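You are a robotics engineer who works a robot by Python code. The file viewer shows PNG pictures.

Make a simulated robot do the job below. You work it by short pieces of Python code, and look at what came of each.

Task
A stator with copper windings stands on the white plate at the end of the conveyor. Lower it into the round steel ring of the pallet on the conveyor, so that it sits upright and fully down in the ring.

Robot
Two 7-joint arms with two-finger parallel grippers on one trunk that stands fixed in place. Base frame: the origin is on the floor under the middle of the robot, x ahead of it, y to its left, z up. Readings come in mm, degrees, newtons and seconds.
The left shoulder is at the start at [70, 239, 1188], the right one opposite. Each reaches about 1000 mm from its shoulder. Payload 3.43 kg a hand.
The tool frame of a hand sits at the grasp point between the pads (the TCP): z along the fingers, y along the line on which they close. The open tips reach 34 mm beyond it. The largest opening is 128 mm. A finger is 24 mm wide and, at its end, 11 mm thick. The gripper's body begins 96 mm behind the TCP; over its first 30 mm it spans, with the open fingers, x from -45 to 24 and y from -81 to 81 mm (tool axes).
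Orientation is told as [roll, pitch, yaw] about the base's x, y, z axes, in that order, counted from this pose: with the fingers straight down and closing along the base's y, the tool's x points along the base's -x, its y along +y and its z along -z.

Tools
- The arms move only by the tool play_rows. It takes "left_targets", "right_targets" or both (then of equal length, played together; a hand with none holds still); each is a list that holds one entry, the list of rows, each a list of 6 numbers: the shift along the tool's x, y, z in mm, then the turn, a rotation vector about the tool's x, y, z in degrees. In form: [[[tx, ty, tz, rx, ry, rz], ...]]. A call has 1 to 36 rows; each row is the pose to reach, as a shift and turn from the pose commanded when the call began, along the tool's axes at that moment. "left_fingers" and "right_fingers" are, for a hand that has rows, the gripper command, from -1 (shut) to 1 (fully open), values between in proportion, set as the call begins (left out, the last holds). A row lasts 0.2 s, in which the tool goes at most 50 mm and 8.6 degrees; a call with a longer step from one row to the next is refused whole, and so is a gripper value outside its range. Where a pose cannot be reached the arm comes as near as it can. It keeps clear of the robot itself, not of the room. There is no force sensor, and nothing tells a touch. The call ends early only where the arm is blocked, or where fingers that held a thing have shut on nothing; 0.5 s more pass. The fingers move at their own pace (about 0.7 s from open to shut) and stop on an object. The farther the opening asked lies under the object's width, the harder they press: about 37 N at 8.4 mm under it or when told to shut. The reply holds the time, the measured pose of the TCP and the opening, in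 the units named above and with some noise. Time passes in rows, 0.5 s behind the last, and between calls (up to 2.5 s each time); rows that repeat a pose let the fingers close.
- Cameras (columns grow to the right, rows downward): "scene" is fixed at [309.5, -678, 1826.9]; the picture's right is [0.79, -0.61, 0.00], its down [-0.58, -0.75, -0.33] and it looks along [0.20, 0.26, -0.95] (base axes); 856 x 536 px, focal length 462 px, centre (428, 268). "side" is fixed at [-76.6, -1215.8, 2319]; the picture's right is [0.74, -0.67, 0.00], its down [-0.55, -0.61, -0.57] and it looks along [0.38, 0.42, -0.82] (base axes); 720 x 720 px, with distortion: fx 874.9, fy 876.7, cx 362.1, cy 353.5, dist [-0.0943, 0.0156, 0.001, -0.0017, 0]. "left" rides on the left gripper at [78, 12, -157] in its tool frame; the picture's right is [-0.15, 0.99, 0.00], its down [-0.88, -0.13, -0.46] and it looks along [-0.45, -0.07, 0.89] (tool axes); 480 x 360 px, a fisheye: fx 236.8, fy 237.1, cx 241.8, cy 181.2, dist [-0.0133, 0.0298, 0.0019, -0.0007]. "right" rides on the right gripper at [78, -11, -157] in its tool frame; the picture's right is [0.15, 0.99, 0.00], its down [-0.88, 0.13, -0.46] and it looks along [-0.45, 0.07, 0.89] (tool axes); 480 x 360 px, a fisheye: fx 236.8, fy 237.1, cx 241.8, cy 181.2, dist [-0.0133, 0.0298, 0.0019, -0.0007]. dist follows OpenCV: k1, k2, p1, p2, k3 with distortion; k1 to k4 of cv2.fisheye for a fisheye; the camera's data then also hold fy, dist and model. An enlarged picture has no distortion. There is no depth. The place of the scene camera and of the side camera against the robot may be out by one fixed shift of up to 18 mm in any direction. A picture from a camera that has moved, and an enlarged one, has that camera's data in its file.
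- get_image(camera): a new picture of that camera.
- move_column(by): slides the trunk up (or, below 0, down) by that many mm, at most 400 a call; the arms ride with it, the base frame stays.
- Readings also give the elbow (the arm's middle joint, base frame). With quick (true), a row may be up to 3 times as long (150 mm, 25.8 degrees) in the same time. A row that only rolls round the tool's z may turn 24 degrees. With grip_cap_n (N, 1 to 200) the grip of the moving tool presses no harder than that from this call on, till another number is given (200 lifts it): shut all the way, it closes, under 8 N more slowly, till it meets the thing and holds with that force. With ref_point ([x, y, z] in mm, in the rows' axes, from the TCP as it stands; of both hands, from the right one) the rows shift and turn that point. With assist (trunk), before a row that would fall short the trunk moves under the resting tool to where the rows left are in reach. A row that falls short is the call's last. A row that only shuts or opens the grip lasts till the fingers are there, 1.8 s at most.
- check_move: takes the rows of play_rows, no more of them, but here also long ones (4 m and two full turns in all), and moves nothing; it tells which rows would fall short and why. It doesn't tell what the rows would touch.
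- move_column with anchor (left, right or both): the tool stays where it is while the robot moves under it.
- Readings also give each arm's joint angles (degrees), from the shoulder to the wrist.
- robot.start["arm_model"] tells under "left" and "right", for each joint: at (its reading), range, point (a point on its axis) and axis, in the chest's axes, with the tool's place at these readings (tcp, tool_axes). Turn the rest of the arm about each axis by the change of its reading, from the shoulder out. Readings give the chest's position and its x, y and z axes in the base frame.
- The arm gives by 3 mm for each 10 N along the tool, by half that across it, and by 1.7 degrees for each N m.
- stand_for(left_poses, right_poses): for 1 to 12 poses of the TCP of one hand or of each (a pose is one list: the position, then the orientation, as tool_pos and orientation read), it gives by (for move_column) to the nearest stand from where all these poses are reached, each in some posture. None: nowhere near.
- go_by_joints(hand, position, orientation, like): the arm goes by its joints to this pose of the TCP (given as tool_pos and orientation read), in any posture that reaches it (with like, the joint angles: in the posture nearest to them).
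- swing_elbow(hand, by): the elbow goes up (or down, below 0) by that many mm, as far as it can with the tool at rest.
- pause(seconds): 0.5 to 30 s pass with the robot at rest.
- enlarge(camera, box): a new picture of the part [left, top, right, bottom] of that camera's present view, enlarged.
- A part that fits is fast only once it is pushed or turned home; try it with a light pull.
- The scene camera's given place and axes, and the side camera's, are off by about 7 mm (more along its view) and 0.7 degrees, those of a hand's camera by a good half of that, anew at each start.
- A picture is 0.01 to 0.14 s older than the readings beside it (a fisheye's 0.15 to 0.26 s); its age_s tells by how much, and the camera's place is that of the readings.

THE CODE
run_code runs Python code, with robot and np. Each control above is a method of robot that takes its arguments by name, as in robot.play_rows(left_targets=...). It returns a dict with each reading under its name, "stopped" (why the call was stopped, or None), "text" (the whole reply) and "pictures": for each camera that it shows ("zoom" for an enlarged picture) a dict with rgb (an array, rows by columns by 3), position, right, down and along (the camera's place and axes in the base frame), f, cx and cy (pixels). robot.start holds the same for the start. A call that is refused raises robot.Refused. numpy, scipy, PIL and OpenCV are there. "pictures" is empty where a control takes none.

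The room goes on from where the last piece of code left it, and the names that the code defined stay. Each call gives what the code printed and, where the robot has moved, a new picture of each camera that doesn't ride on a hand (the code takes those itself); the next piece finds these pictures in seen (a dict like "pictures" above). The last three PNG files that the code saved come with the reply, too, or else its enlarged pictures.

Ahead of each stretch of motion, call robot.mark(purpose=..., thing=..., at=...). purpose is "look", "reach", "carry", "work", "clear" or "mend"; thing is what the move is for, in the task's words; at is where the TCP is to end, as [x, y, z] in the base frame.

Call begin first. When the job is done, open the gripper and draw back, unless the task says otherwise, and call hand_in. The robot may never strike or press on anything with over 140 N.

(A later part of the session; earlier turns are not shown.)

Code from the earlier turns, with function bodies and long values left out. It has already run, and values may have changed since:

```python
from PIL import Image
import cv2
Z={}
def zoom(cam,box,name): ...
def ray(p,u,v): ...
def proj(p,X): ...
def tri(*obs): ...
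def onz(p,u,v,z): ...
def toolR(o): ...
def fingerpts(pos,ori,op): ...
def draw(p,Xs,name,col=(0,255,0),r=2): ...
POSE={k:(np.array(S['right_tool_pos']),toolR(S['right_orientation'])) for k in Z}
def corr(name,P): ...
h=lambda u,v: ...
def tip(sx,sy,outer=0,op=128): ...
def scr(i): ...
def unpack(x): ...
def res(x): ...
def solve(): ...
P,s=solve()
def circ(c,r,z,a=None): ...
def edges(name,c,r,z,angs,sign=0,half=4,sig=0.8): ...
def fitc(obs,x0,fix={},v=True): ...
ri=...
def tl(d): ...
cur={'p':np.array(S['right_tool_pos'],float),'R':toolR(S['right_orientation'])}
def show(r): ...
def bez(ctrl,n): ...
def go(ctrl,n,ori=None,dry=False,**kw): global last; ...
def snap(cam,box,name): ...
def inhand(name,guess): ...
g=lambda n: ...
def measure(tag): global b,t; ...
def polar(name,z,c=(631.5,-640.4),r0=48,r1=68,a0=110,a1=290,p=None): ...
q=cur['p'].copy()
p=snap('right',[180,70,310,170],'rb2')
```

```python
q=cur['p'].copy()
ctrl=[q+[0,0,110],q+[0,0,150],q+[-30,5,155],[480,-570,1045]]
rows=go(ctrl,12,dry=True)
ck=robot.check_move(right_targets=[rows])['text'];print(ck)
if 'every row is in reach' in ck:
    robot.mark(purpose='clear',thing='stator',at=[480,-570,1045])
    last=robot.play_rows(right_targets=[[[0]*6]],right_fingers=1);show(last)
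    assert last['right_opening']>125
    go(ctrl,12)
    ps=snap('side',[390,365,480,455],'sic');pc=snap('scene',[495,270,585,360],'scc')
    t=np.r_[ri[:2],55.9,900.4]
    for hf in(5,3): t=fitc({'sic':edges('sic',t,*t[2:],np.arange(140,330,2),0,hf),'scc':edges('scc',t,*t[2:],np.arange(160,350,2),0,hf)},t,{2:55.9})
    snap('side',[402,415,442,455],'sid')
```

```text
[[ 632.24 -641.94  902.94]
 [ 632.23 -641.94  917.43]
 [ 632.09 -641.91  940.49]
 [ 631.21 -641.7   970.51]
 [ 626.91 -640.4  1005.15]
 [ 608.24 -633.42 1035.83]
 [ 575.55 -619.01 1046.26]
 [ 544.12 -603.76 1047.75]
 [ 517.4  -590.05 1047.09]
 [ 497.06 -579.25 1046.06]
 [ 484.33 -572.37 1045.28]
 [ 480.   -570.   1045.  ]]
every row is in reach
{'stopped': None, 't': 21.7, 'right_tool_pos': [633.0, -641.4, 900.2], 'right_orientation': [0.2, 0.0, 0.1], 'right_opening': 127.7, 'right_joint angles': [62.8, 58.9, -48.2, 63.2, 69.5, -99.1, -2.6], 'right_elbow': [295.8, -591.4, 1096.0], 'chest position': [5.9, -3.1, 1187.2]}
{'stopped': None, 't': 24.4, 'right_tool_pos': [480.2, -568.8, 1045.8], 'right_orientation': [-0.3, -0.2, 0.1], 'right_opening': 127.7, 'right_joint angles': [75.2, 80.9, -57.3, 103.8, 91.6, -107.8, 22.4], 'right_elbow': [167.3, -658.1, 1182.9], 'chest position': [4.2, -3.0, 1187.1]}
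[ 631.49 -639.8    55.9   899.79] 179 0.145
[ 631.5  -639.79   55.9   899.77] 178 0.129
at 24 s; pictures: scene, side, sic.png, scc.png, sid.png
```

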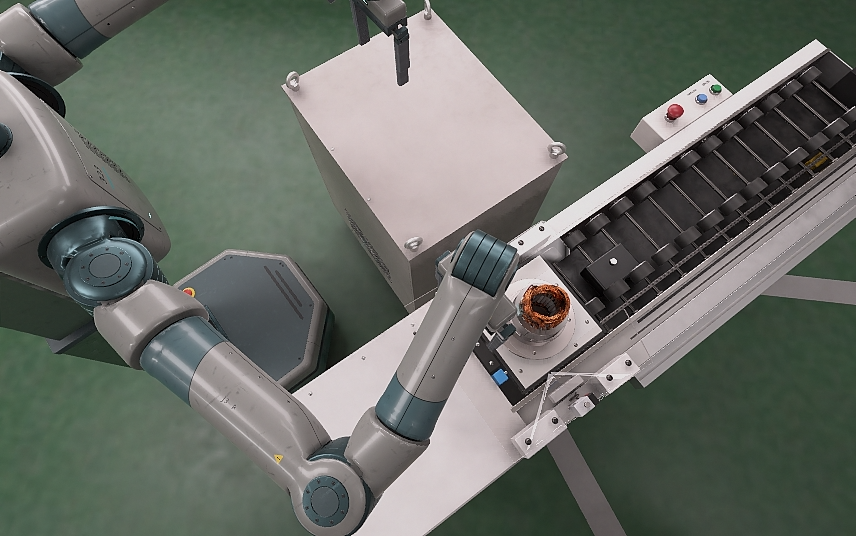

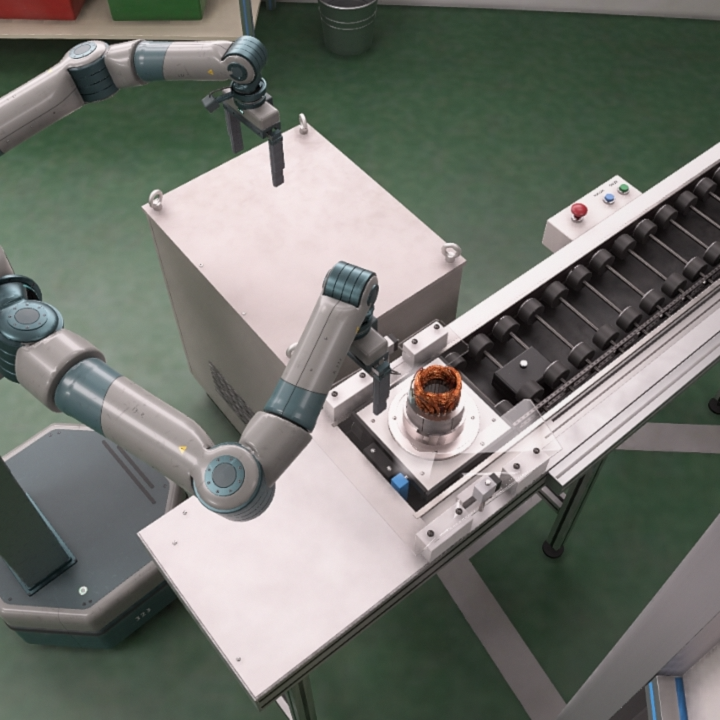

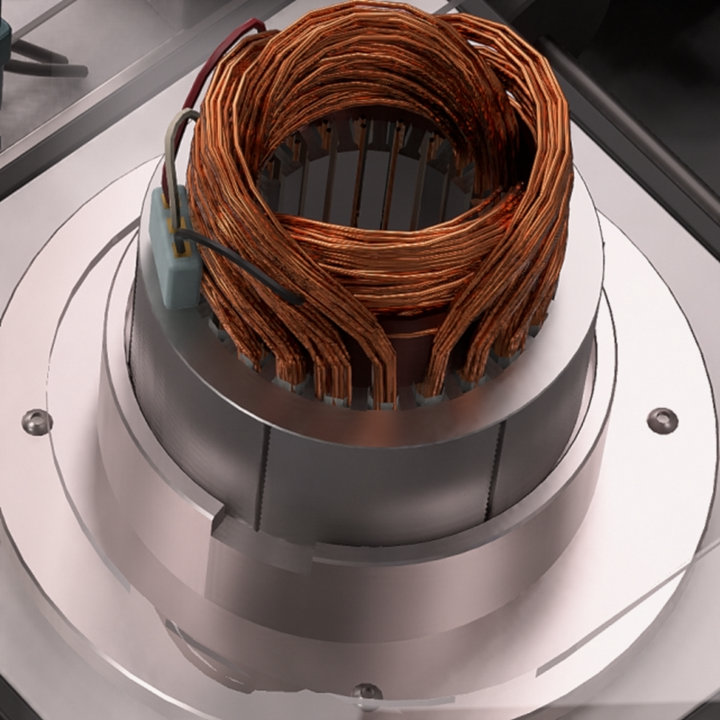

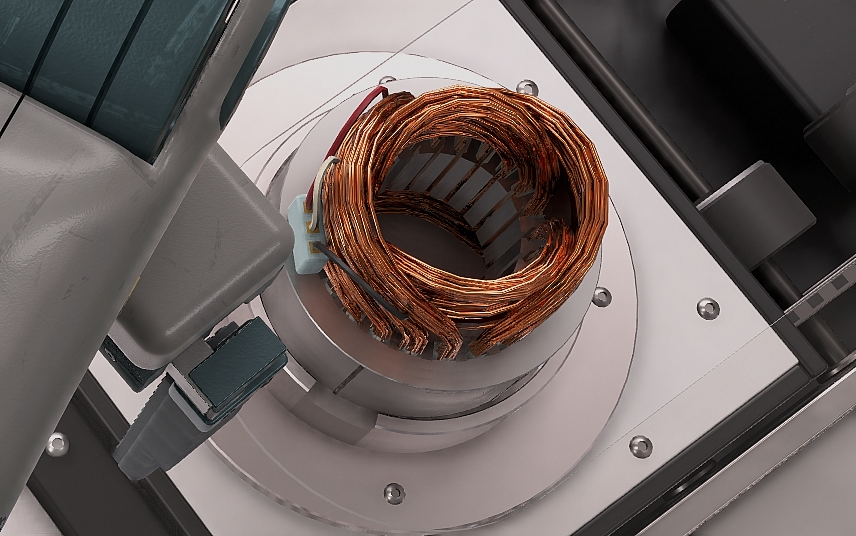

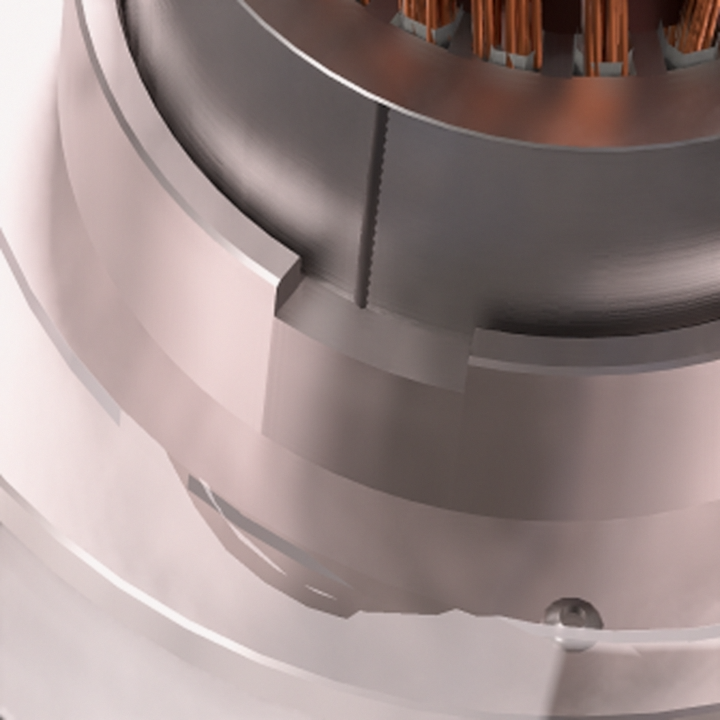

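Request:
hand_in()

```text
Handed in.
```

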